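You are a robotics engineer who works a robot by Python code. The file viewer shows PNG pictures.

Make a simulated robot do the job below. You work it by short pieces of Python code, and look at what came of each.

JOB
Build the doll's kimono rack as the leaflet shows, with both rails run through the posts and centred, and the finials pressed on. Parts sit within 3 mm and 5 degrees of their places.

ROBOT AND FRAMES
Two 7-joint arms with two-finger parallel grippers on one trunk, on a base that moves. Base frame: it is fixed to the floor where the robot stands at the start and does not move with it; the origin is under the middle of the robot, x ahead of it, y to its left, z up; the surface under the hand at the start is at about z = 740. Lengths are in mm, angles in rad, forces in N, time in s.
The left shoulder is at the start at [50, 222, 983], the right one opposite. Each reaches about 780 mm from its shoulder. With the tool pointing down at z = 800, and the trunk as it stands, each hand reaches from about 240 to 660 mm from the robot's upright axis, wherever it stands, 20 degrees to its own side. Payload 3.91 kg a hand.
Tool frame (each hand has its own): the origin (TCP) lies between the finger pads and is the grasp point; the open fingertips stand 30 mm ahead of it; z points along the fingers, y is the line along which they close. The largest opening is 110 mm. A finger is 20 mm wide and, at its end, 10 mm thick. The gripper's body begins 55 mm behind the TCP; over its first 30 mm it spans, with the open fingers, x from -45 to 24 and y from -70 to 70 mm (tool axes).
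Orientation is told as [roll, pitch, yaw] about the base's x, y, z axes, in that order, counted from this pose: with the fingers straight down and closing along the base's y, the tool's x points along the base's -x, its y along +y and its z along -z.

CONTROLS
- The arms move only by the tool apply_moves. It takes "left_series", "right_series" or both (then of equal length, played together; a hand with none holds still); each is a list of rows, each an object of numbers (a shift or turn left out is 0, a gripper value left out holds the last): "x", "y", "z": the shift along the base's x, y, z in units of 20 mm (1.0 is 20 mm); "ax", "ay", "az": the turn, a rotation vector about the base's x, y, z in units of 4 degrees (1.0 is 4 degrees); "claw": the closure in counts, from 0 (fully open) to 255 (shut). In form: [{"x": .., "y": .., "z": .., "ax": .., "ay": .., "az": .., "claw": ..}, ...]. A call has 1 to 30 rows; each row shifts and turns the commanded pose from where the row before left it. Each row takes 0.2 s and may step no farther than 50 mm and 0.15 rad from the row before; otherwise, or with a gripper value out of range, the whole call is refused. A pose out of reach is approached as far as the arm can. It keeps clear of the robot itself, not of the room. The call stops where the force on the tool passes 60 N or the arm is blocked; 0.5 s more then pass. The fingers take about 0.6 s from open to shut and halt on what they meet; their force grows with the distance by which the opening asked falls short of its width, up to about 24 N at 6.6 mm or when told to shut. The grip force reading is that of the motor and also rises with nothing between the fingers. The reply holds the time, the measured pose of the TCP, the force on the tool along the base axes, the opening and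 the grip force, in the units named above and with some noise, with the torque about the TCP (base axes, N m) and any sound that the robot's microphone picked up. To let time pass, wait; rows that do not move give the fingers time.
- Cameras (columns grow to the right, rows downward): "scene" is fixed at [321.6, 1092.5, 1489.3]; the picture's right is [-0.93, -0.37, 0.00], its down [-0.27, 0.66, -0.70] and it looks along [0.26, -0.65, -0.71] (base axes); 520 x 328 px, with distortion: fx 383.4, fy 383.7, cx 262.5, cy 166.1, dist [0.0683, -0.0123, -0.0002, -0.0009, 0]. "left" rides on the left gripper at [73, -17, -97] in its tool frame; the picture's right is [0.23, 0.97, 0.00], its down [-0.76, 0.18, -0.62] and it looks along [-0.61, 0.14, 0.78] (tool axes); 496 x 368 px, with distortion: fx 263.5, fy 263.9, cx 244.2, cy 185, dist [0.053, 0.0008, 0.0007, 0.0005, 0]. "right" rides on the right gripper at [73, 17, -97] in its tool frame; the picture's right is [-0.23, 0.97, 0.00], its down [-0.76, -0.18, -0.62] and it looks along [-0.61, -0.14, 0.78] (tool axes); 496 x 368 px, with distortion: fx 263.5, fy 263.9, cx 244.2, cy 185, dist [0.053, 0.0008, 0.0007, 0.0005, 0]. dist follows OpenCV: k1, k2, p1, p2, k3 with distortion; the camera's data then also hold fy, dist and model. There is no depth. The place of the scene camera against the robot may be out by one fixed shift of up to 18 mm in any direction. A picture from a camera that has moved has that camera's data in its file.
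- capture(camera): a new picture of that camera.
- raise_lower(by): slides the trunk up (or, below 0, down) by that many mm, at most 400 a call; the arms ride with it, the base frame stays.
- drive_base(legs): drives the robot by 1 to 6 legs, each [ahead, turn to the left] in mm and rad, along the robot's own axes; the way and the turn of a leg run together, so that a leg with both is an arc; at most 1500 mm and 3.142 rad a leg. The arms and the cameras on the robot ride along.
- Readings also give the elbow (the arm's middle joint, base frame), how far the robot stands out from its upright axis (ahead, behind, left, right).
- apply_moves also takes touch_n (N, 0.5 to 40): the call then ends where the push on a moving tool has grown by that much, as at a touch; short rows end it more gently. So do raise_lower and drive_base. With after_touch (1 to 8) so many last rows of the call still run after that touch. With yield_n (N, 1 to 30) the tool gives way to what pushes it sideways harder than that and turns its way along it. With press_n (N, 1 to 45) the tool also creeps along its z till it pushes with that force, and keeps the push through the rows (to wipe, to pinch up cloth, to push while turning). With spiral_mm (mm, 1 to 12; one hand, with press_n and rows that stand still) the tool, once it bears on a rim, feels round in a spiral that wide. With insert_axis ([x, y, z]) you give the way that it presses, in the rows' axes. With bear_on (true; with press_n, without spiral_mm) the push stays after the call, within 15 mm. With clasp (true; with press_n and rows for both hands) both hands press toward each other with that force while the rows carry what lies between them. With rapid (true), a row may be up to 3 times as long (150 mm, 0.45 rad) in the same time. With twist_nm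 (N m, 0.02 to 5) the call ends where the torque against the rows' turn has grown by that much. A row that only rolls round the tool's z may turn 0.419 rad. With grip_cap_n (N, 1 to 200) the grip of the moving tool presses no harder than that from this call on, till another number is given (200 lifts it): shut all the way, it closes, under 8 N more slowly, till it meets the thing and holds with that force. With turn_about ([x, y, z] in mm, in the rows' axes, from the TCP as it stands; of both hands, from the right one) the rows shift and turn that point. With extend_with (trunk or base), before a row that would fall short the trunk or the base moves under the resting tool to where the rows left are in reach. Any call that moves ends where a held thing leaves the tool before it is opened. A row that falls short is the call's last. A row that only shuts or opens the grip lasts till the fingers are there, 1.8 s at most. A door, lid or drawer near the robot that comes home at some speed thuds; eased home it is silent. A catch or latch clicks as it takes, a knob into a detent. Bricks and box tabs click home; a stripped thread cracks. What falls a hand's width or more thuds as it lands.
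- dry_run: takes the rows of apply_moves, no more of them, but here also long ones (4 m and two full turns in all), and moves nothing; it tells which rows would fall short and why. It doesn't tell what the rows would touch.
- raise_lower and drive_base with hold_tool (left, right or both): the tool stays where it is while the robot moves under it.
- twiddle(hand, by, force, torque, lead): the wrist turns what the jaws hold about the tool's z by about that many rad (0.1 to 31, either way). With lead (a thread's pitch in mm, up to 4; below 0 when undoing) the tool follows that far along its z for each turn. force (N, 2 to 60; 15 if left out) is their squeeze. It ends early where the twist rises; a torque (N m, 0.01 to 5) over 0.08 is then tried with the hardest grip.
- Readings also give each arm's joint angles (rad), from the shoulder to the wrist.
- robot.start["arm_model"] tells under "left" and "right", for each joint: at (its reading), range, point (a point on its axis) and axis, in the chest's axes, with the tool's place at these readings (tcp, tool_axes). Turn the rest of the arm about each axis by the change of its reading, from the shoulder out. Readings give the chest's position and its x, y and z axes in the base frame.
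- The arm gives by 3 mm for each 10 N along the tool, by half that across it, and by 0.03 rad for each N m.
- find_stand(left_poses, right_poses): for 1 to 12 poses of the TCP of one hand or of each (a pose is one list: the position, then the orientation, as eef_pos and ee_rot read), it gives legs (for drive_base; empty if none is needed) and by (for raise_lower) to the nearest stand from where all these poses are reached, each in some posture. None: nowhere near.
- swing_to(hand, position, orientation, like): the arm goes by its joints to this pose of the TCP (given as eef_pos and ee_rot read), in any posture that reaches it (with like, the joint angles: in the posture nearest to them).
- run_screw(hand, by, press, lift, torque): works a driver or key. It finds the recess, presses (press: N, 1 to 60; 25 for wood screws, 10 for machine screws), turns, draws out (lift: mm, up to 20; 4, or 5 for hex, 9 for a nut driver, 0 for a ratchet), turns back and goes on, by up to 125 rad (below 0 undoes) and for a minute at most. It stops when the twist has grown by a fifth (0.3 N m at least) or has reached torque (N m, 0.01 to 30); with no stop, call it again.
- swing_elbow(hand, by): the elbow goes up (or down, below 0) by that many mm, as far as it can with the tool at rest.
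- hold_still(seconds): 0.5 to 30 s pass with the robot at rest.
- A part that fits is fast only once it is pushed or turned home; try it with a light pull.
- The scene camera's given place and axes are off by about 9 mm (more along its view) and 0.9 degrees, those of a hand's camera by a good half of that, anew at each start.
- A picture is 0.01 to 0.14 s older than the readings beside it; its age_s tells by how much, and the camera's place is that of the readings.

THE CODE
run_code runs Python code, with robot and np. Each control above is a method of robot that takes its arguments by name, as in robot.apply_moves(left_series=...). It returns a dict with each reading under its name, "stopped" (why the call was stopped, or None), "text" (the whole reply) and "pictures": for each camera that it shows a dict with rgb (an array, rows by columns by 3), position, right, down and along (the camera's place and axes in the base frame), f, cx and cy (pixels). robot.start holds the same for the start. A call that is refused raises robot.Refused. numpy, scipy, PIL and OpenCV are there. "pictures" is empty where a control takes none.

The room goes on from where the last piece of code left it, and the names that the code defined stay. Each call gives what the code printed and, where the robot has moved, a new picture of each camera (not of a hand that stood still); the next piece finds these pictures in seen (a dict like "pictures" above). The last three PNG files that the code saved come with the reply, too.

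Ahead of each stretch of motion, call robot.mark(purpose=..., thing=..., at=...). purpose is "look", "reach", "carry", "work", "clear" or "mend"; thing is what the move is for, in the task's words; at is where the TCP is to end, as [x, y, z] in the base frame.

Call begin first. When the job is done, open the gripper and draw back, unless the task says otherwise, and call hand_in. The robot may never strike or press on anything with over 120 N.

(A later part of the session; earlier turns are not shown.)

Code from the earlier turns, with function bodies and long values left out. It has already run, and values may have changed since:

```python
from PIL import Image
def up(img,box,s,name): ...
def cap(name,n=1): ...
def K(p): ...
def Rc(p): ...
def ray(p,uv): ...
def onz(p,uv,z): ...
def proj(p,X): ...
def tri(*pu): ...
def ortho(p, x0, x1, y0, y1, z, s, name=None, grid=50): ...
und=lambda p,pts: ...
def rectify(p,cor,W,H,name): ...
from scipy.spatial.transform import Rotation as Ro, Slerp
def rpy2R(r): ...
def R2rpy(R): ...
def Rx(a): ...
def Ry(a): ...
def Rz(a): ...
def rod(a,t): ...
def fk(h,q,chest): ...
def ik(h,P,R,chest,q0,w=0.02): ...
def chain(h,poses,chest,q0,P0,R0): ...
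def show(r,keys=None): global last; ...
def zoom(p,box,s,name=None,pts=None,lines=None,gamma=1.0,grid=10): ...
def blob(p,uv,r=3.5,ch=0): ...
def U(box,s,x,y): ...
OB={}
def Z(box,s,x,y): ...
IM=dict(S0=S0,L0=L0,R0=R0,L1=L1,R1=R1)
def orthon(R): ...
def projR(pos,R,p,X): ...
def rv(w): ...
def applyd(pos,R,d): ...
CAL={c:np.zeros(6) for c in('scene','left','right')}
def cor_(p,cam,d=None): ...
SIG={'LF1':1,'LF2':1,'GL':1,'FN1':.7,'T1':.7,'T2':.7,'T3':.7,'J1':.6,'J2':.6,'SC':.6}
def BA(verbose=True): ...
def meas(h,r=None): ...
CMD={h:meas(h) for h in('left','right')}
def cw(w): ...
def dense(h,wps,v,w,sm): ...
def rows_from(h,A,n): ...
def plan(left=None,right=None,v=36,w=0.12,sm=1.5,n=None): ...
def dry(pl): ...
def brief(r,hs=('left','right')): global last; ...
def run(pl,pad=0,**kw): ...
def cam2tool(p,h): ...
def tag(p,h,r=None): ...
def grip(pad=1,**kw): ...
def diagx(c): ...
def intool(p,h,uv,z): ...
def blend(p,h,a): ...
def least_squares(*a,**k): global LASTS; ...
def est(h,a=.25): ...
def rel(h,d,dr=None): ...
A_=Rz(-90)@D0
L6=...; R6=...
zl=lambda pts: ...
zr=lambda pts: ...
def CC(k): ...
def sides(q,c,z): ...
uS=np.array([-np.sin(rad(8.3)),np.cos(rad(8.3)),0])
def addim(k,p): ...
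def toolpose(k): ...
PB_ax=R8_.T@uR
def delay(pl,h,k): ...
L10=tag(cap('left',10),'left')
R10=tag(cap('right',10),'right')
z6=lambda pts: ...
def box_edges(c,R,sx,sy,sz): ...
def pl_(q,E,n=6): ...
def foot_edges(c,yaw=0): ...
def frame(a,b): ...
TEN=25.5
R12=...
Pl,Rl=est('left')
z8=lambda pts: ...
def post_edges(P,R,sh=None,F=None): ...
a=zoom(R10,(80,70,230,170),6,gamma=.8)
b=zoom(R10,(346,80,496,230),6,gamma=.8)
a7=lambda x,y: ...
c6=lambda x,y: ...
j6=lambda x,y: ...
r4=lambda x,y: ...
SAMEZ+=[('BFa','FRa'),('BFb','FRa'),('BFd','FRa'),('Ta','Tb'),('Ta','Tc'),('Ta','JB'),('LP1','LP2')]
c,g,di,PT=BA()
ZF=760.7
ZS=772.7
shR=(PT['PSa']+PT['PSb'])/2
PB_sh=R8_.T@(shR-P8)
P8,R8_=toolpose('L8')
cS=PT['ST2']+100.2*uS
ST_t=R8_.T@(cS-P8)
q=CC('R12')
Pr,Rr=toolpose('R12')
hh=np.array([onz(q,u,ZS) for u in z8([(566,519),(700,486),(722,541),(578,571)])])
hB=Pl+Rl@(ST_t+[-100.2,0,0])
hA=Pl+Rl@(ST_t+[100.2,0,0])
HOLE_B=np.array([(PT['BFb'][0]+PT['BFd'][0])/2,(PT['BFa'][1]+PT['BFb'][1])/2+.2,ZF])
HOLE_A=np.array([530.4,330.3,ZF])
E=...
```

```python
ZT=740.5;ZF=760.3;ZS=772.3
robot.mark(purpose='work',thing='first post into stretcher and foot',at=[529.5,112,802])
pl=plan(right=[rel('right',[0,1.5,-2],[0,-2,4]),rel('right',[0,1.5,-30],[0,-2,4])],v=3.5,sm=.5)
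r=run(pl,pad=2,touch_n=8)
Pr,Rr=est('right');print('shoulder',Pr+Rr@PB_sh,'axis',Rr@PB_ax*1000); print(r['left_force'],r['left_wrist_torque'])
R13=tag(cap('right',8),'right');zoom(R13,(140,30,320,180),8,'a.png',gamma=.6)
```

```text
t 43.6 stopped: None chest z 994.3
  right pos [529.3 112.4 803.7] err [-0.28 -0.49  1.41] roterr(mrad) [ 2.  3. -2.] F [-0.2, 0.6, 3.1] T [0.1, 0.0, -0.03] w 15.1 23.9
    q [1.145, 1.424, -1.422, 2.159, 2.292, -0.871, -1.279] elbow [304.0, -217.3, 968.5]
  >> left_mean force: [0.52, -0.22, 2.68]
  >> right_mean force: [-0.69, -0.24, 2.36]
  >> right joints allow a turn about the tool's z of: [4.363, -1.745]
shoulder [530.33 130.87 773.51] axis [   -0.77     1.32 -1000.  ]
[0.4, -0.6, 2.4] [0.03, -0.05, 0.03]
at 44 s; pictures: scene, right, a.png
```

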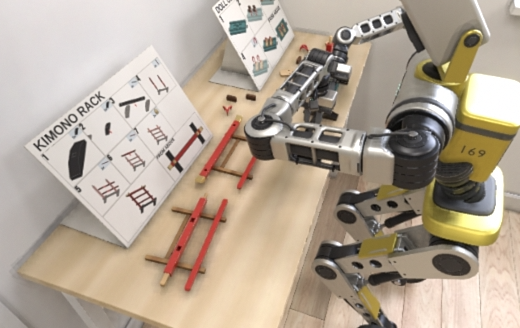

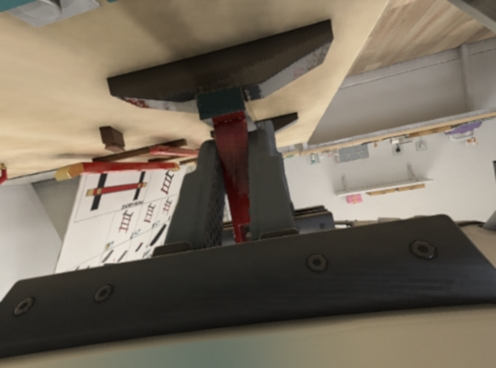

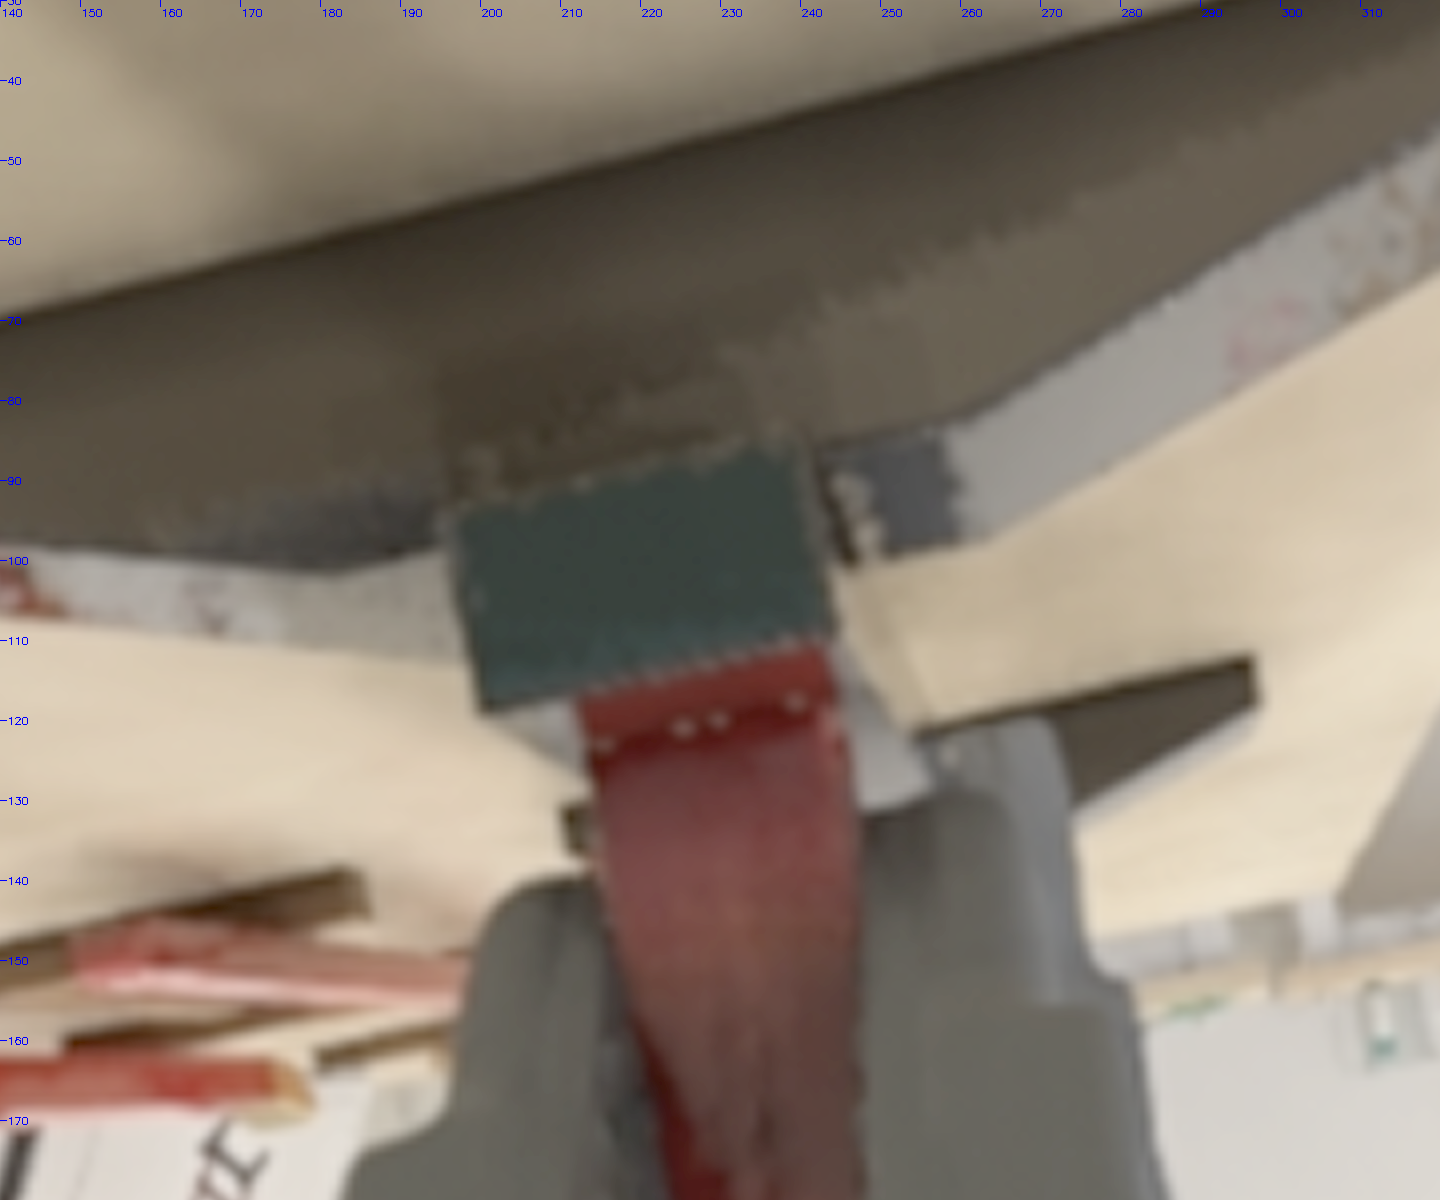

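```python
pl=plan(right=[rel('right',[0,0,-6])],v=1.2,sm=0)
c0=CMD['right']
r=run(pl,pad=2,touch_n=13)
Pr,Rr=est('right');print('shoulder',Pr+Rr@PB_sh,'axis',Rr@PB_ax*1000); print(r['left_force'],r['left_wrist_torque'])
R14=tag(cap('right',8),'right')
a=zoom(R13,(185,70,275,150),8,gamma=.6);b=zoom(R14,(185,70,275,150),8,gamma=.6)
Image.fromarray(np.hstack([a,b])).save('a.png')
```

```text
t 45.2 stopped: None chest z 994.4
  right pos [529.3 112.3 803.5] err [-0.28 -0.59  7.21] roterr(mrad) [ 9.  1. -0.] F [-1.0, 0.0, 14.8] T [0.16, 0.05, 0.04] w 15.1 24.3
    q [1.138, 1.424, -1.421, 2.154, 2.3, -0.869, -1.293] elbow [304.0, -217.3, 968.5]
  >> left_mean force: [1.57, -1.5, 2.53]
  >> right_mean force: [-2.3, -0.86, 15.06]
  >> right joints allow a turn about the tool's z of: [4.363, -1.745]
shoulder [529.36 130.78 773.39] axis [   1.11    6.98 -999.97]
[1.0, 0.0, 2.4] [0.02, -0.04, 0.06]
at 45 s; pictures: scene, a.png
```

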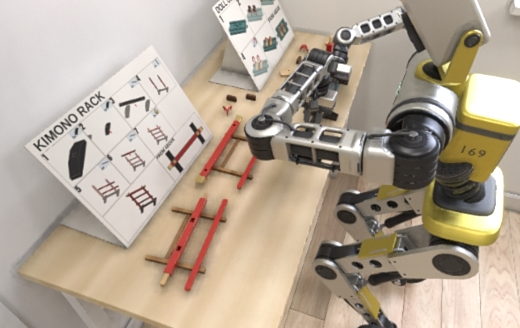

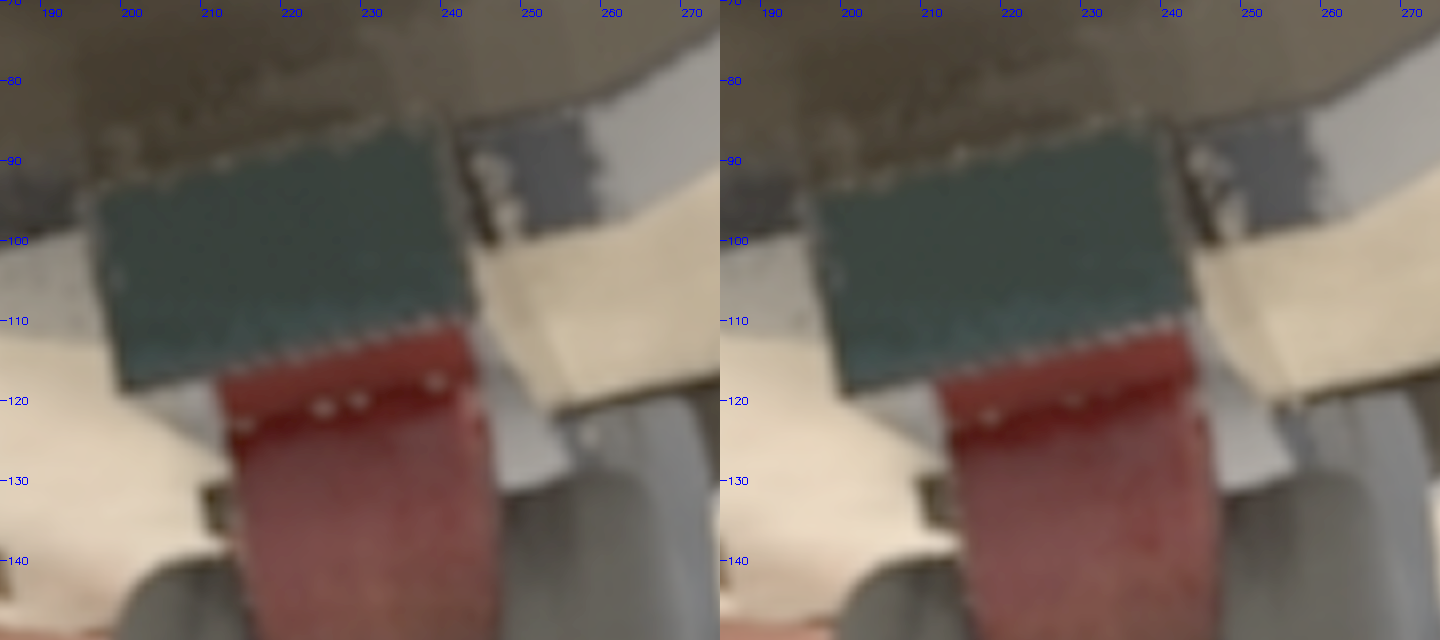

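```python
pl=plan(right=[rel('right',[0,0,8.8])],v=2.5,sm=0)
r=run(pl,pad=3)
Pr,Rr=est('right');print('shoulder',Pr+Rr@PB_sh,'axis',Rr@PB_ax*1000); print(r['left_force'],r['left_wrist_torque'])
R15=tag(cap('right',8),'right')
a=zoom(R13,(185,70,275,150),8,gamma=.6);b=zoom(R15,(185,70,275,150),8,gamma=.6)
Image.fromarray(np.hstack([a,b])).save('a.png')
```

```text
t 46.7 stopped: None chest z 994.0
  right pos [528.2 111.9 805.8] err [-1.38 -0.99  0.71] roterr(mrad) [ 2.  5. -2.] F [-0.8, 2.2, -0.9] T [0.08, 0.0, 0.03] w 15.1 24.2
    q [1.145, 1.429, -1.414, 2.164, 2.292, -0.876, -1.272] elbow [306.1, -215.3, 973.3]
  >> left_mean force: [-0.52, -0.89, 2.12]
  >> right_mean force: [0.49, 1.44, -1.38]
  >> right joints allow a turn about the tool's z of: [4.363, -1.745]
shoulder [528.04 128.93 775.96] axis [   -2.28     0.75 -1000.  ]
[-1.6, -0.2, 2.1] [0.01, 0.02, 0.02]
at 47 s; pictures: scene, a.png
```

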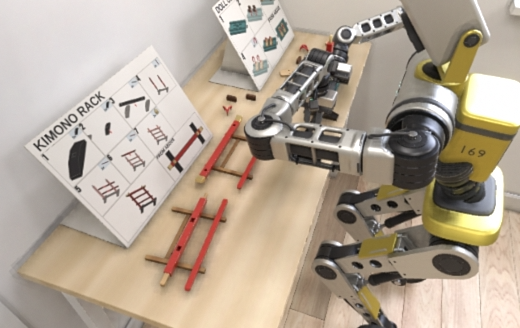

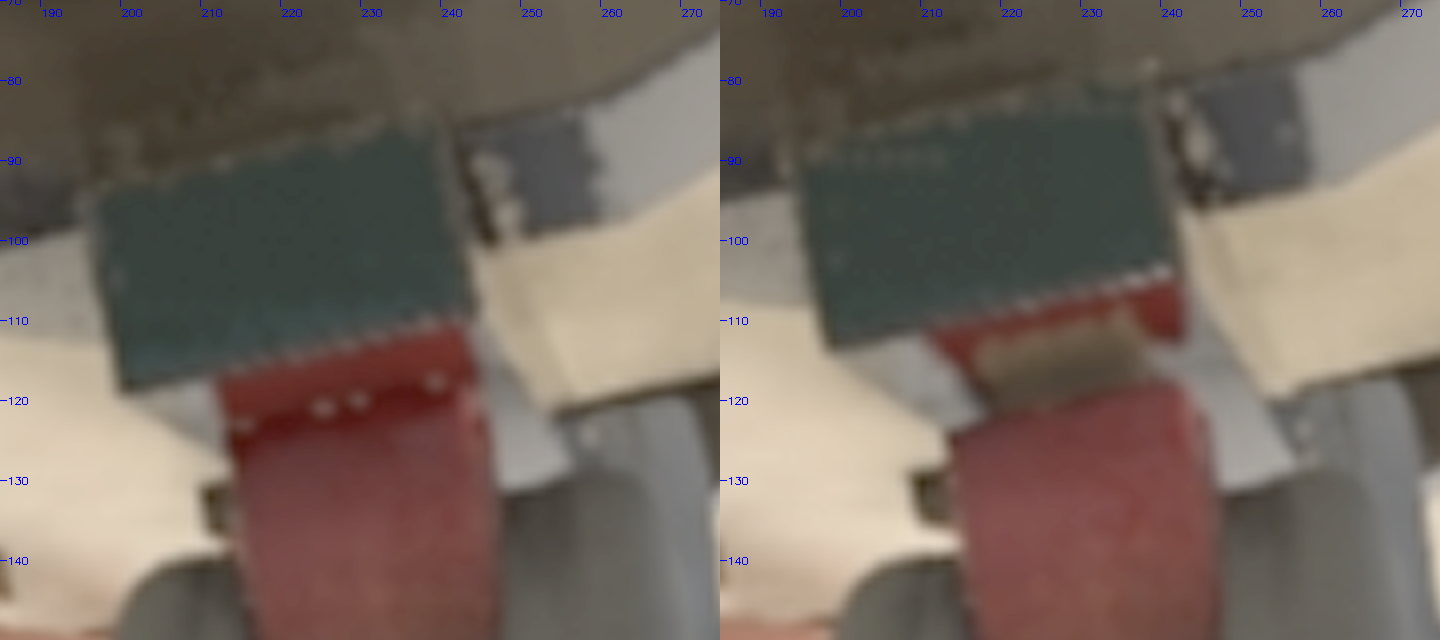

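```python
pl=plan(right=[rel('right',[.3,.3,-3.8])],v=2,sm=0)
r=run(pl,pad=2)
Pr,Rr=est('right');print('shoulder',Pr+Rr@PB_sh,'axis',Rr@PB_ax*1000)
robot.mark(purpose='clear',thing='stretcher',at=[530,230,830])
r=grip(left=cw(36),pad=0)
robot.mark(purpose='reach',thing='second post',at=[540,315,870])
pl=plan(left=[(CMD['left'][0]+[1,2,40],None),([540,315,868],Rz(2)@Rx(12)@A_)])
if dry(pl): r=run(pl,pad=1)
L16=tag(cap('left',10),'left');R16=tag(cap('right',8),'right');S16=cap('scene',8)
zoom(L16,(110,0,330,180),7,'a.png',gamma=.6)
zoom(R16,(90,0,350,180),6,'b.png',gamma=.6)
```

```text
t 47.6 stopped: None chest z 994.1
  right pos [530.  112.8 802.9] err [ 0.12 -0.39  1.61] roterr(mrad) [-1.  3. -2.] F [-0.4, -0.1, 2.0] T [0.06, 0.05, -0.01] w 15.1 24.3
    q [1.14, 1.424, -1.415, 2.161, 2.288, -0.871, -1.276] elbow [303.5, -216.9, 969.9]
  >> left_mean force: [-0.29, -0.63, 2.65]
  >> right_mean force: [-0.34, -0.18, 1.12]
  >> right joints allow a turn about the tool's z of: [4.363, -1.745]
shoulder [529.77 130.43 773.25] axis [   -2.15    -1.22 -1000.  ]
t 48.2 stopped: None chest z 994.0
  left pos [528.2 228.1 787.6] err [ 0.31 -1.1  -0.93] roterr(mrad) [-1. -4. -1.] F [1.4, 0.7, 0.1] T [0.01, -0.01, 0.03] w 36.2 0.1
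    q [1.393, 0.063, -1.466, 1.801, 1.414, -1.702, 0.168] elbow [555.3, 515.4, 944.1]
  >> left_mean force: [0.1, -0.85, 1.36]
  >> right_mean force: [-0.22, -0.2, 2.35]
  >> left joints allow a turn about the tool's z of: [3.142, -2.793]
7 rows: every row is in reach
t 49.9 stopped: None chest z 992.9
  left pos [540.5 313.4 867.6] err [ 0.5 -1.6 -0.4] roterr(mrad) [ 3. -3.  1.] F [-0.1, -0.5, 1.0] T [-0.04, -0.02, 0.02] w 36.2 0.1
    q [1.782, 0.23, -1.567, 1.887, 1.808, -1.763, 0.145] elbow [550.2, 563.9, 1055.0]
  >> left joints allow a turn about the tool's z of: [3.142, -3.316]
at 50 s; pictures: scene, left, a.png, b.png
```

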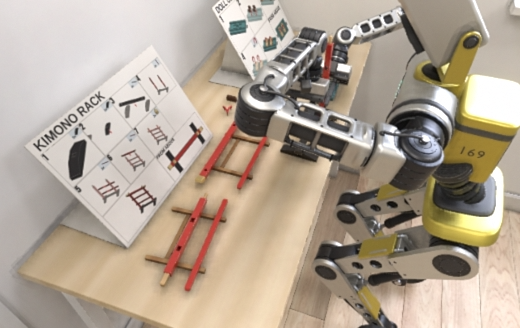

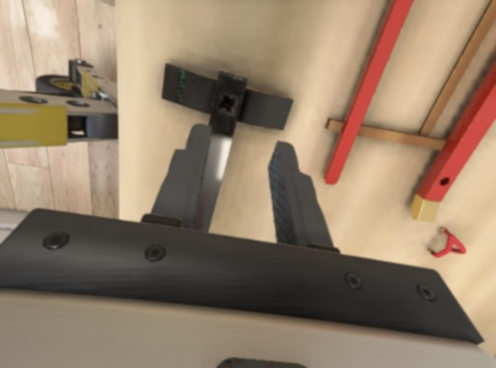

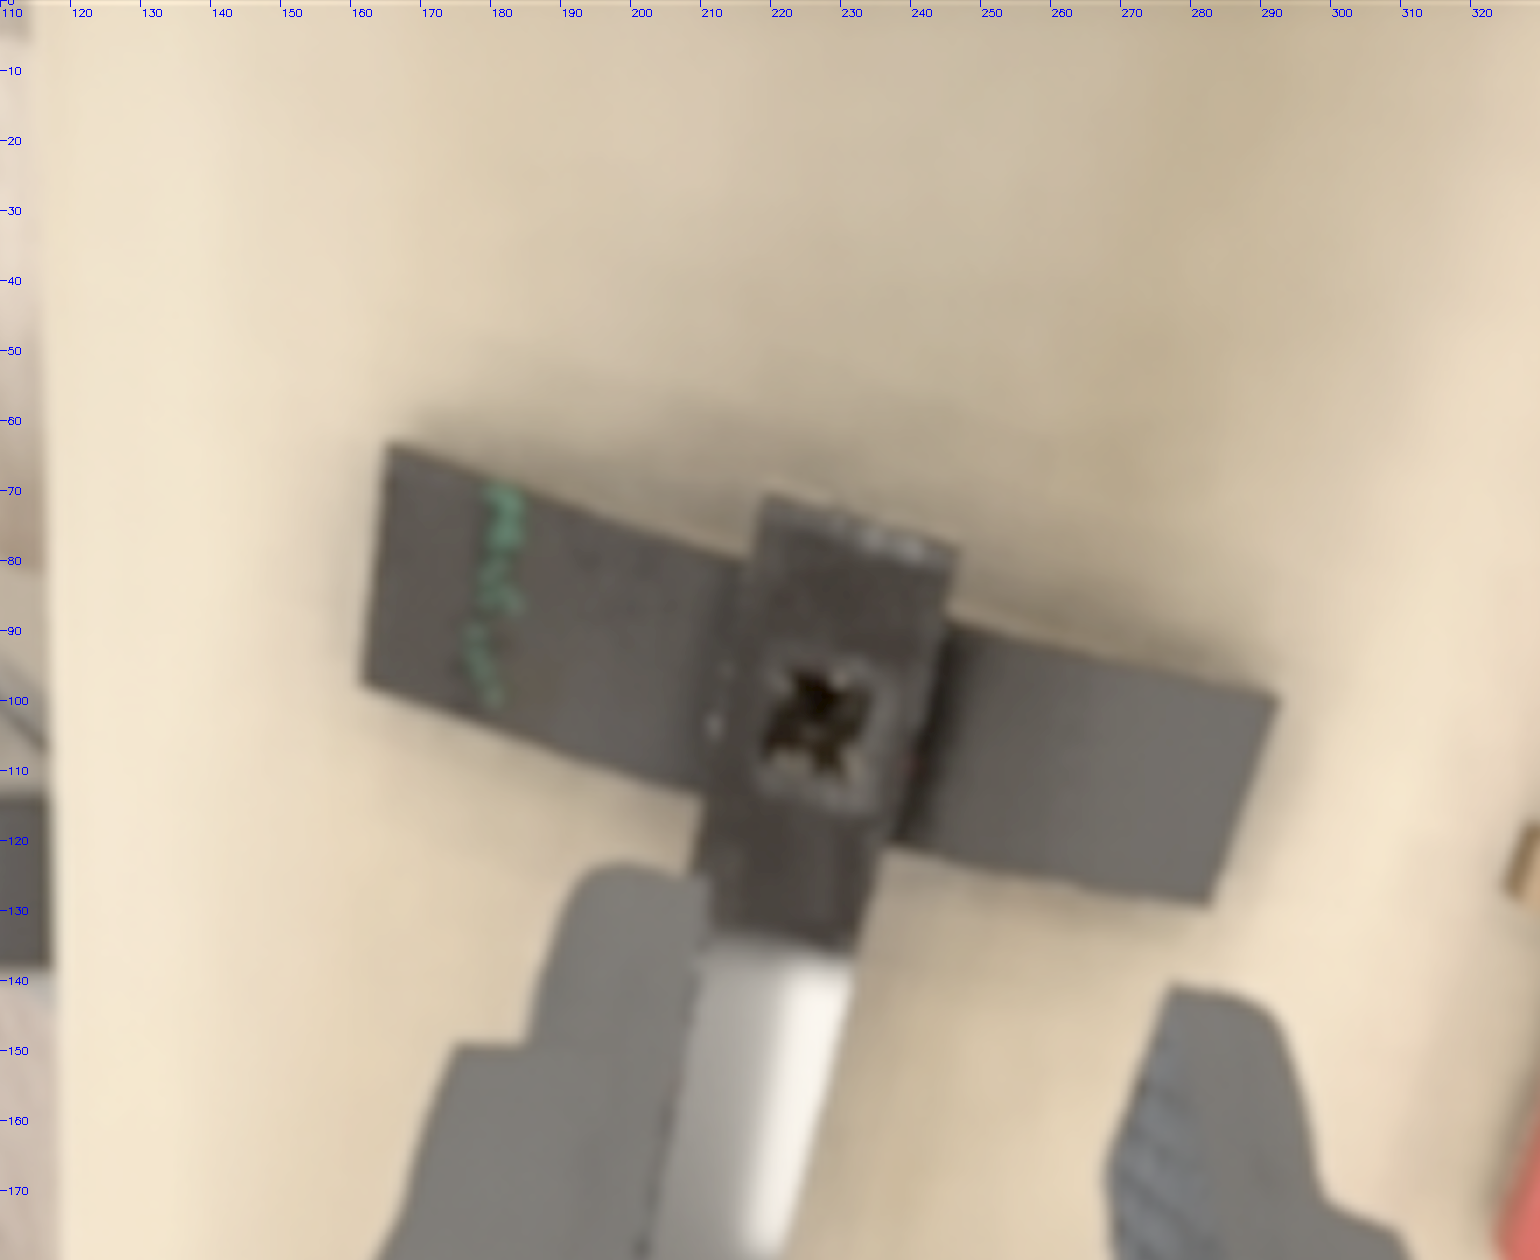

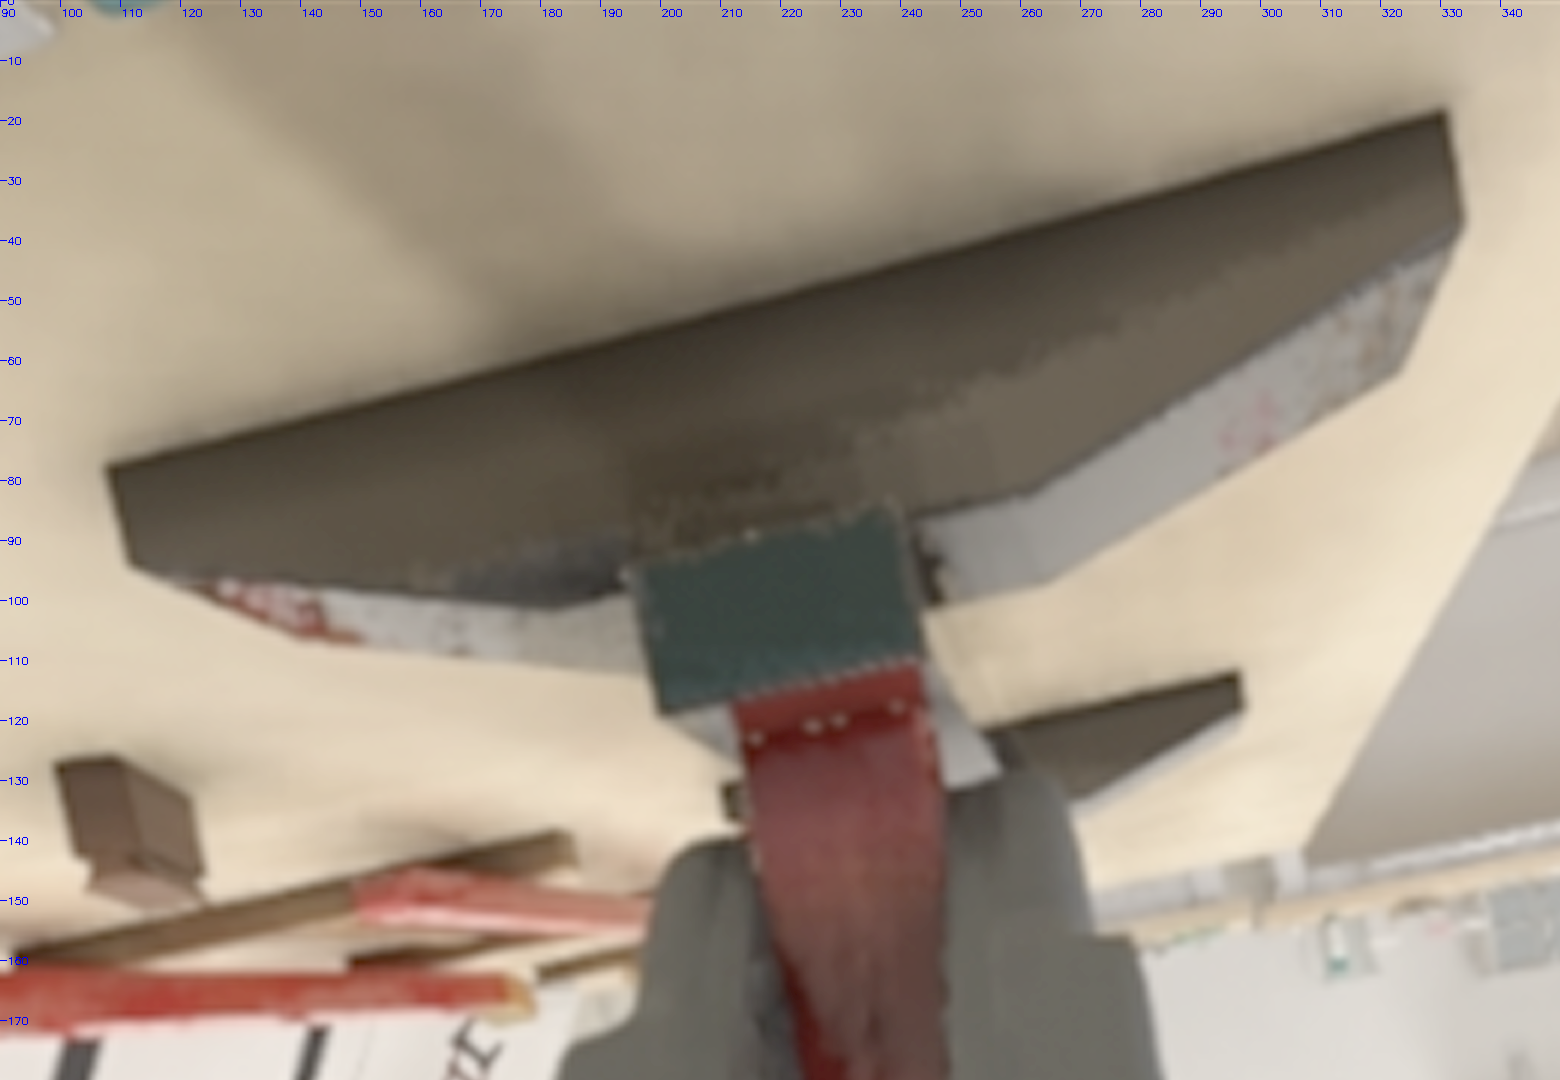

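```python
addim('L16',L16)
l7=lambda pts:[Z((110,0),7,*v) for v in pts]
OB['L16']=dict(TB2=blob(L16,(444.5,181),6))
print(OB['L16'],proj(cor_(IM['L16'],'left'),PT['TB2']))
q=cor_(IM['L16'],'left')
fc=np.array([onz(q,u,ZT+8) for u in l7([(386,441),(360,684),(1211,909),(1283,698)])]);print('foot',fc,fc.mean(0))
se=np.array([onz(q,u,ZS) for u in l7([(761,494),(962,546),(690,865),(857,945)])]);print('str',se)
hh=np.array([onz(q,u,ZS) for u in l7([(782,662),(876,684),(853,784),(757,762)])]);print('hole',hh,hh.mean(0))
a=ortho(q,470,590,300,365,ZS,8,grid=10);b=ortho(q,470,590,300,365,ZT+8,8,grid=10)
Image.fromarray(np.hstack([(255*(a/255)**.6).astype(np.uint8),(255*(b/255)**.6).astype(np.uint8)])).save('a.png')
ZR=ZT+10+8
a=ortho(q,610,670,260,410,ZR,8,grid=10);b=ortho(CC('R8'),610,670,460,610,ZR,8,grid=10)
Image.fromarray(np.vstack([a,b])).save('b.png')
```

```text
{'TB2': (np.float64(444.1135600976204), np.float64(181.02547284929832))} [[443.19 182.64]]
foot [[475.49 343.9  748.5 ]
 [475.74 316.87 748.5 ]
 [584.9  317.04 748.5 ]
 [584.78 344.25 748.5 ]] [530.23 330.52 748.5 ]
str [[517.84 351.83 772.3 ]
 [539.52 352.53 772.3 ]
 [518.46 312.02 772.3 ]
 [539.24 307.75 772.3 ]]
hole [[523.66 336.23 772.3 ]
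 [534.14 336.66 772.3 ]
 [534.29 325.6  772.3 ]
 [523.34 325.19 772.3 ]] [528.86 330.92 772.3 ]
at 50 s; pictures: a.png, b.png
```

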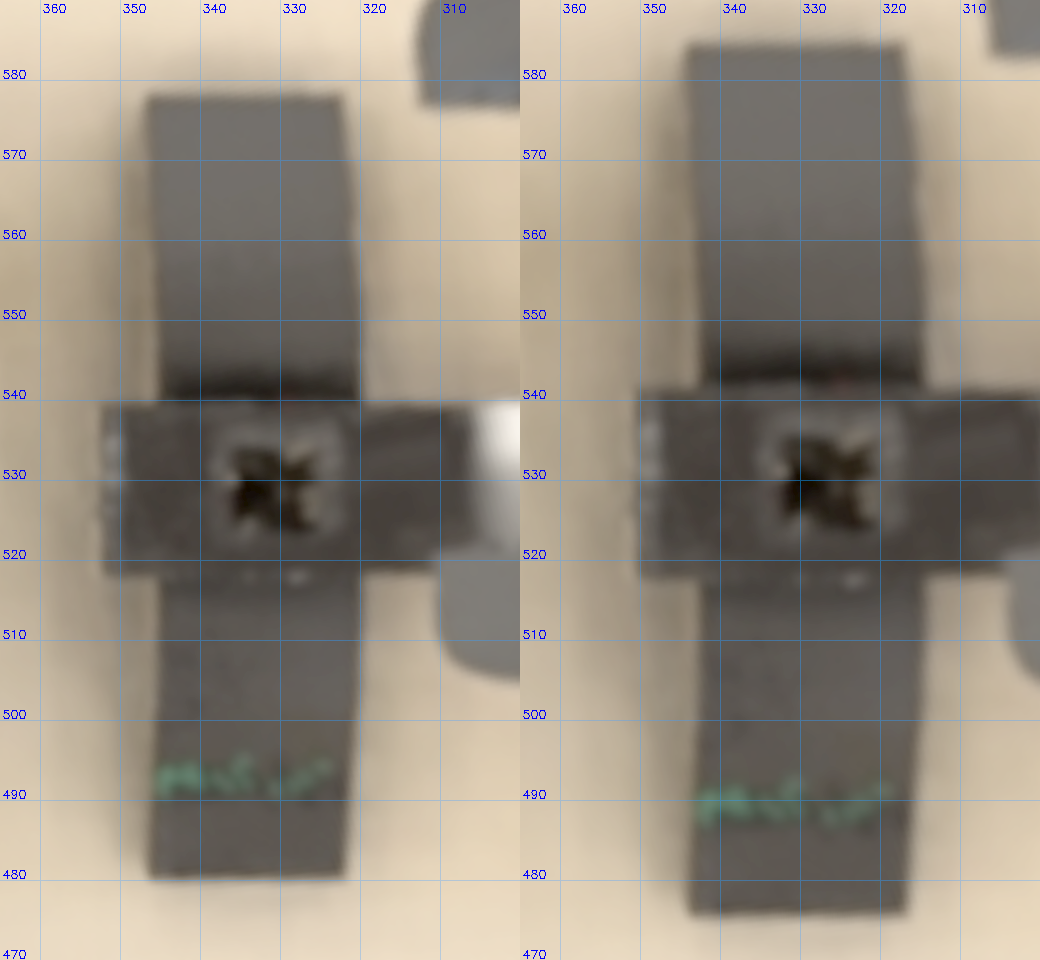

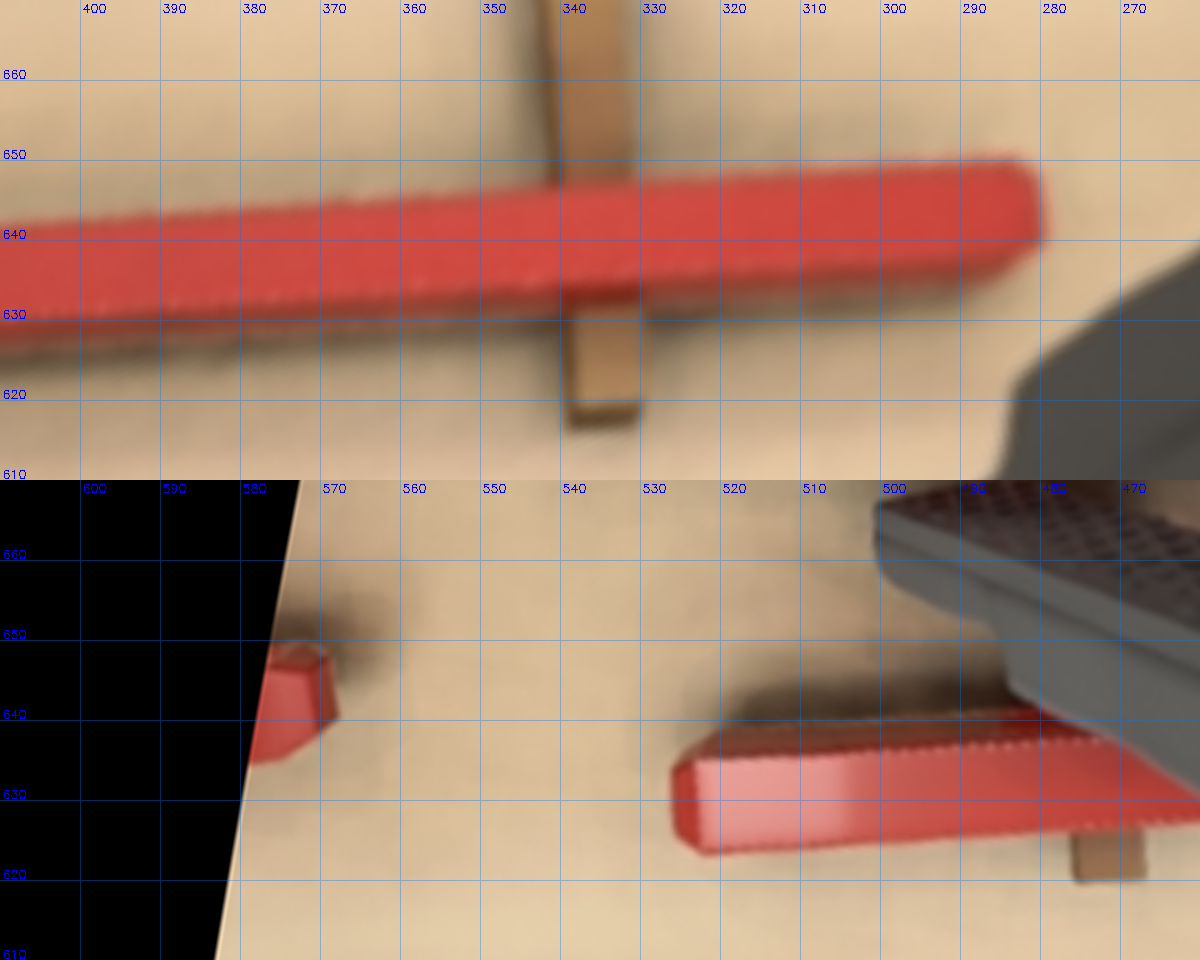

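```python
HA_S=np.array([528.8,330.8,ZS]);HA_F=np.array([530.2,330.5,ZF])
uL=PT['PL1']-PT['PL2'];uL[2]=0;uL/=np.linalg.norm(uL);yawL=np.degrees(np.arctan2(-uL[0],uL[1]))
RgL=Rz(yawL)@Rx(35)@A_; TL=PT['PL1']+uL*(60-31); TL[2]=776; print(yawL,TL)
pl=plan(left=[(TL-65*RgL[:,2],RgL,cw(34))])
if dry(pl):
    robot.mark(purpose='reach',thing='second post',at=[float(x) for x in TL])
    r=run(pl,pad=1)
    L17=tag(cap('left',10),'left');addim('L17',L17);q=cor_(IM['L17'],'left')
    zoom(L17,(80,0,340,240),5,'a.png')
    a=ortho(q,590,700,720,850,766,6,grid=10);b=ortho(q,590,700,720,850,750.5,6,grid=10)
    Image.fromarray(np.hstack([a,b])).save('b.png')
```

```text
8.563560257694586 [663.24 775.23 776.  ]
16 rows: every row is in reach
t 53.6 stopped: None chest z 989.2
  left pos [670.1 737.3 829.4] err [ 1.31 -1.06  0.16] roterr(mrad) [-4. -2. -5.] F [0.0, -0.2, 0.1] T [0.01, 0.01, -0.01] w 34.9 0.1
    q [1.934, 1.011, -2.087, 1.604, 1.293, -1.758, -0.873] elbow [435.9, 760.4, 1039.2]
  >> left joints allow a turn about the tool's z of: [2.094, -3.84]
at 54 s; pictures: scene, left, a.png, b.png
```

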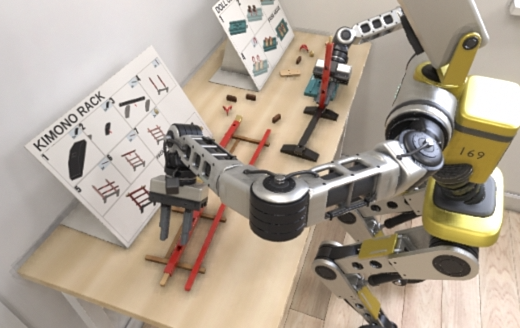

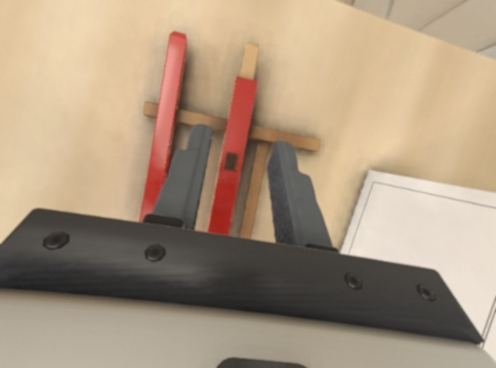

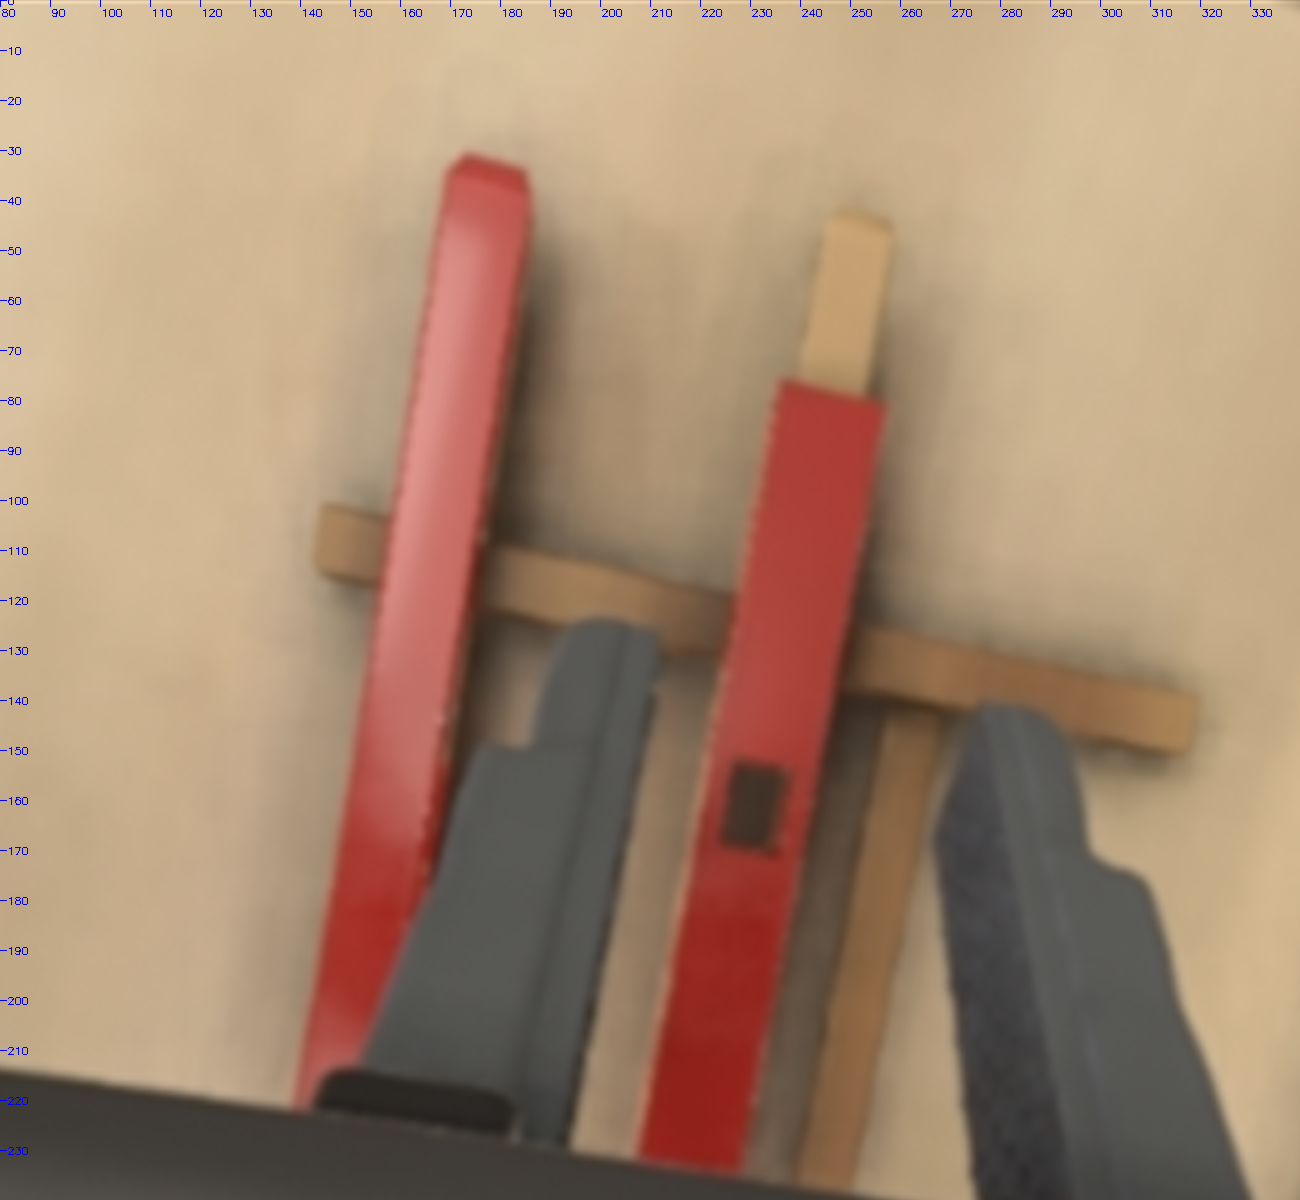

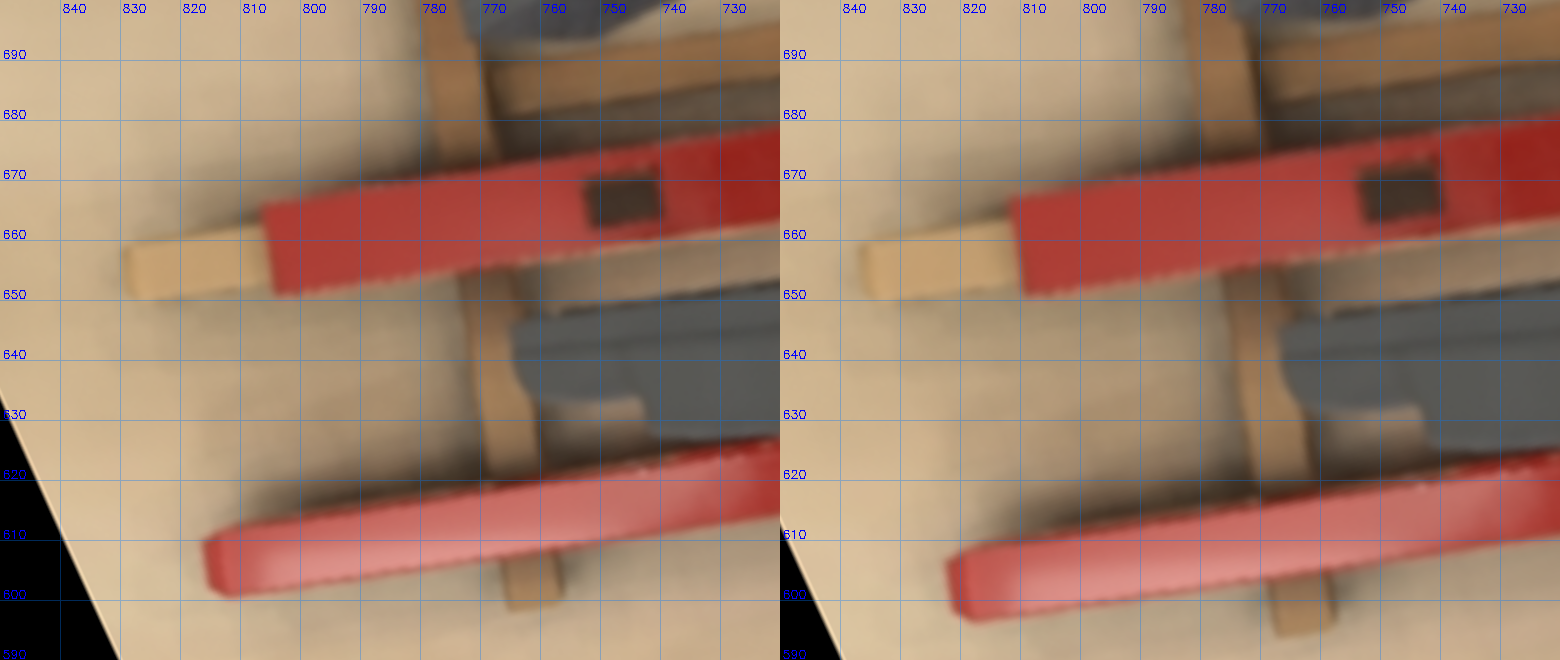

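```python
TL2=TL+np.array([-.8,.6,0])
pl=plan(left=[(TL2-20*RgL[:,2],RgL,cw(30)),(TL2,RgL,None,12)],v=20)
r=run(pl,pad=1)
P,R=est('left');print(P-TL,Ro.from_matrix(R@RgL.T).as_rotvec()*1000)
L18=tag(cap('left',10),'left');addim('L18',L18)
r=grip(left=255)
L19=tag(cap('left',10),'left')
a=zoom(L18,(110,20,310,250),4);b=zoom(L19,(110,20,310,250),4)
Image.fromarray(np.hstack([a,b])).save('a.png')
zoom(S16,(270,20,360,170),8,'b.png')
S19=cap('scene',10);zoom(S19,(270,20,360,170),8,'b.png')
```

```text
t 55.3 stopped: None chest z 989.2
  left pos [663.1 775.3 773.8] err [ 0.66 -0.53 -2.2 ] roterr(mrad) [ 0. -2. -3.] F [0.0, 0.1, 0.1] T [-0.03, 0.0, 0.02] w 30.9 0.0
    q [1.826, 1.068, -2.121, 1.559, 1.21, -1.62, -0.897] elbow [424.8, 767.8, 1020.1]
  >> left joints allow a turn about the tool's z of: [2.094, -4.014]
[-0.13  0.27 -0.58] [ 0.86 -0.47 -3.92]
t 56.1 stopped: None chest z 989.2
  left pos [663.  775.4 773.7] err [ 0.56 -0.43 -2.3 ] roterr(mrad) [ 0. -2. -3.] F [0.3, 0.2, 1.1] T [0.02, 0.03, -0.02] w 15.2 24.1
    q [1.826, 1.07, -2.121, 1.56, 1.208, -1.62, -0.897] elbow [424.8, 767.8, 1020.1]
  >> left_mean force: [0.25, 0.21, 0.14]
  >> right_mean force: [-0.1, -0.08, 4.21]
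  >> left joints allow a turn about the tool's z of: [2.094, -4.014]
at 56 s; pictures: scene, left, a.png, b.png
```

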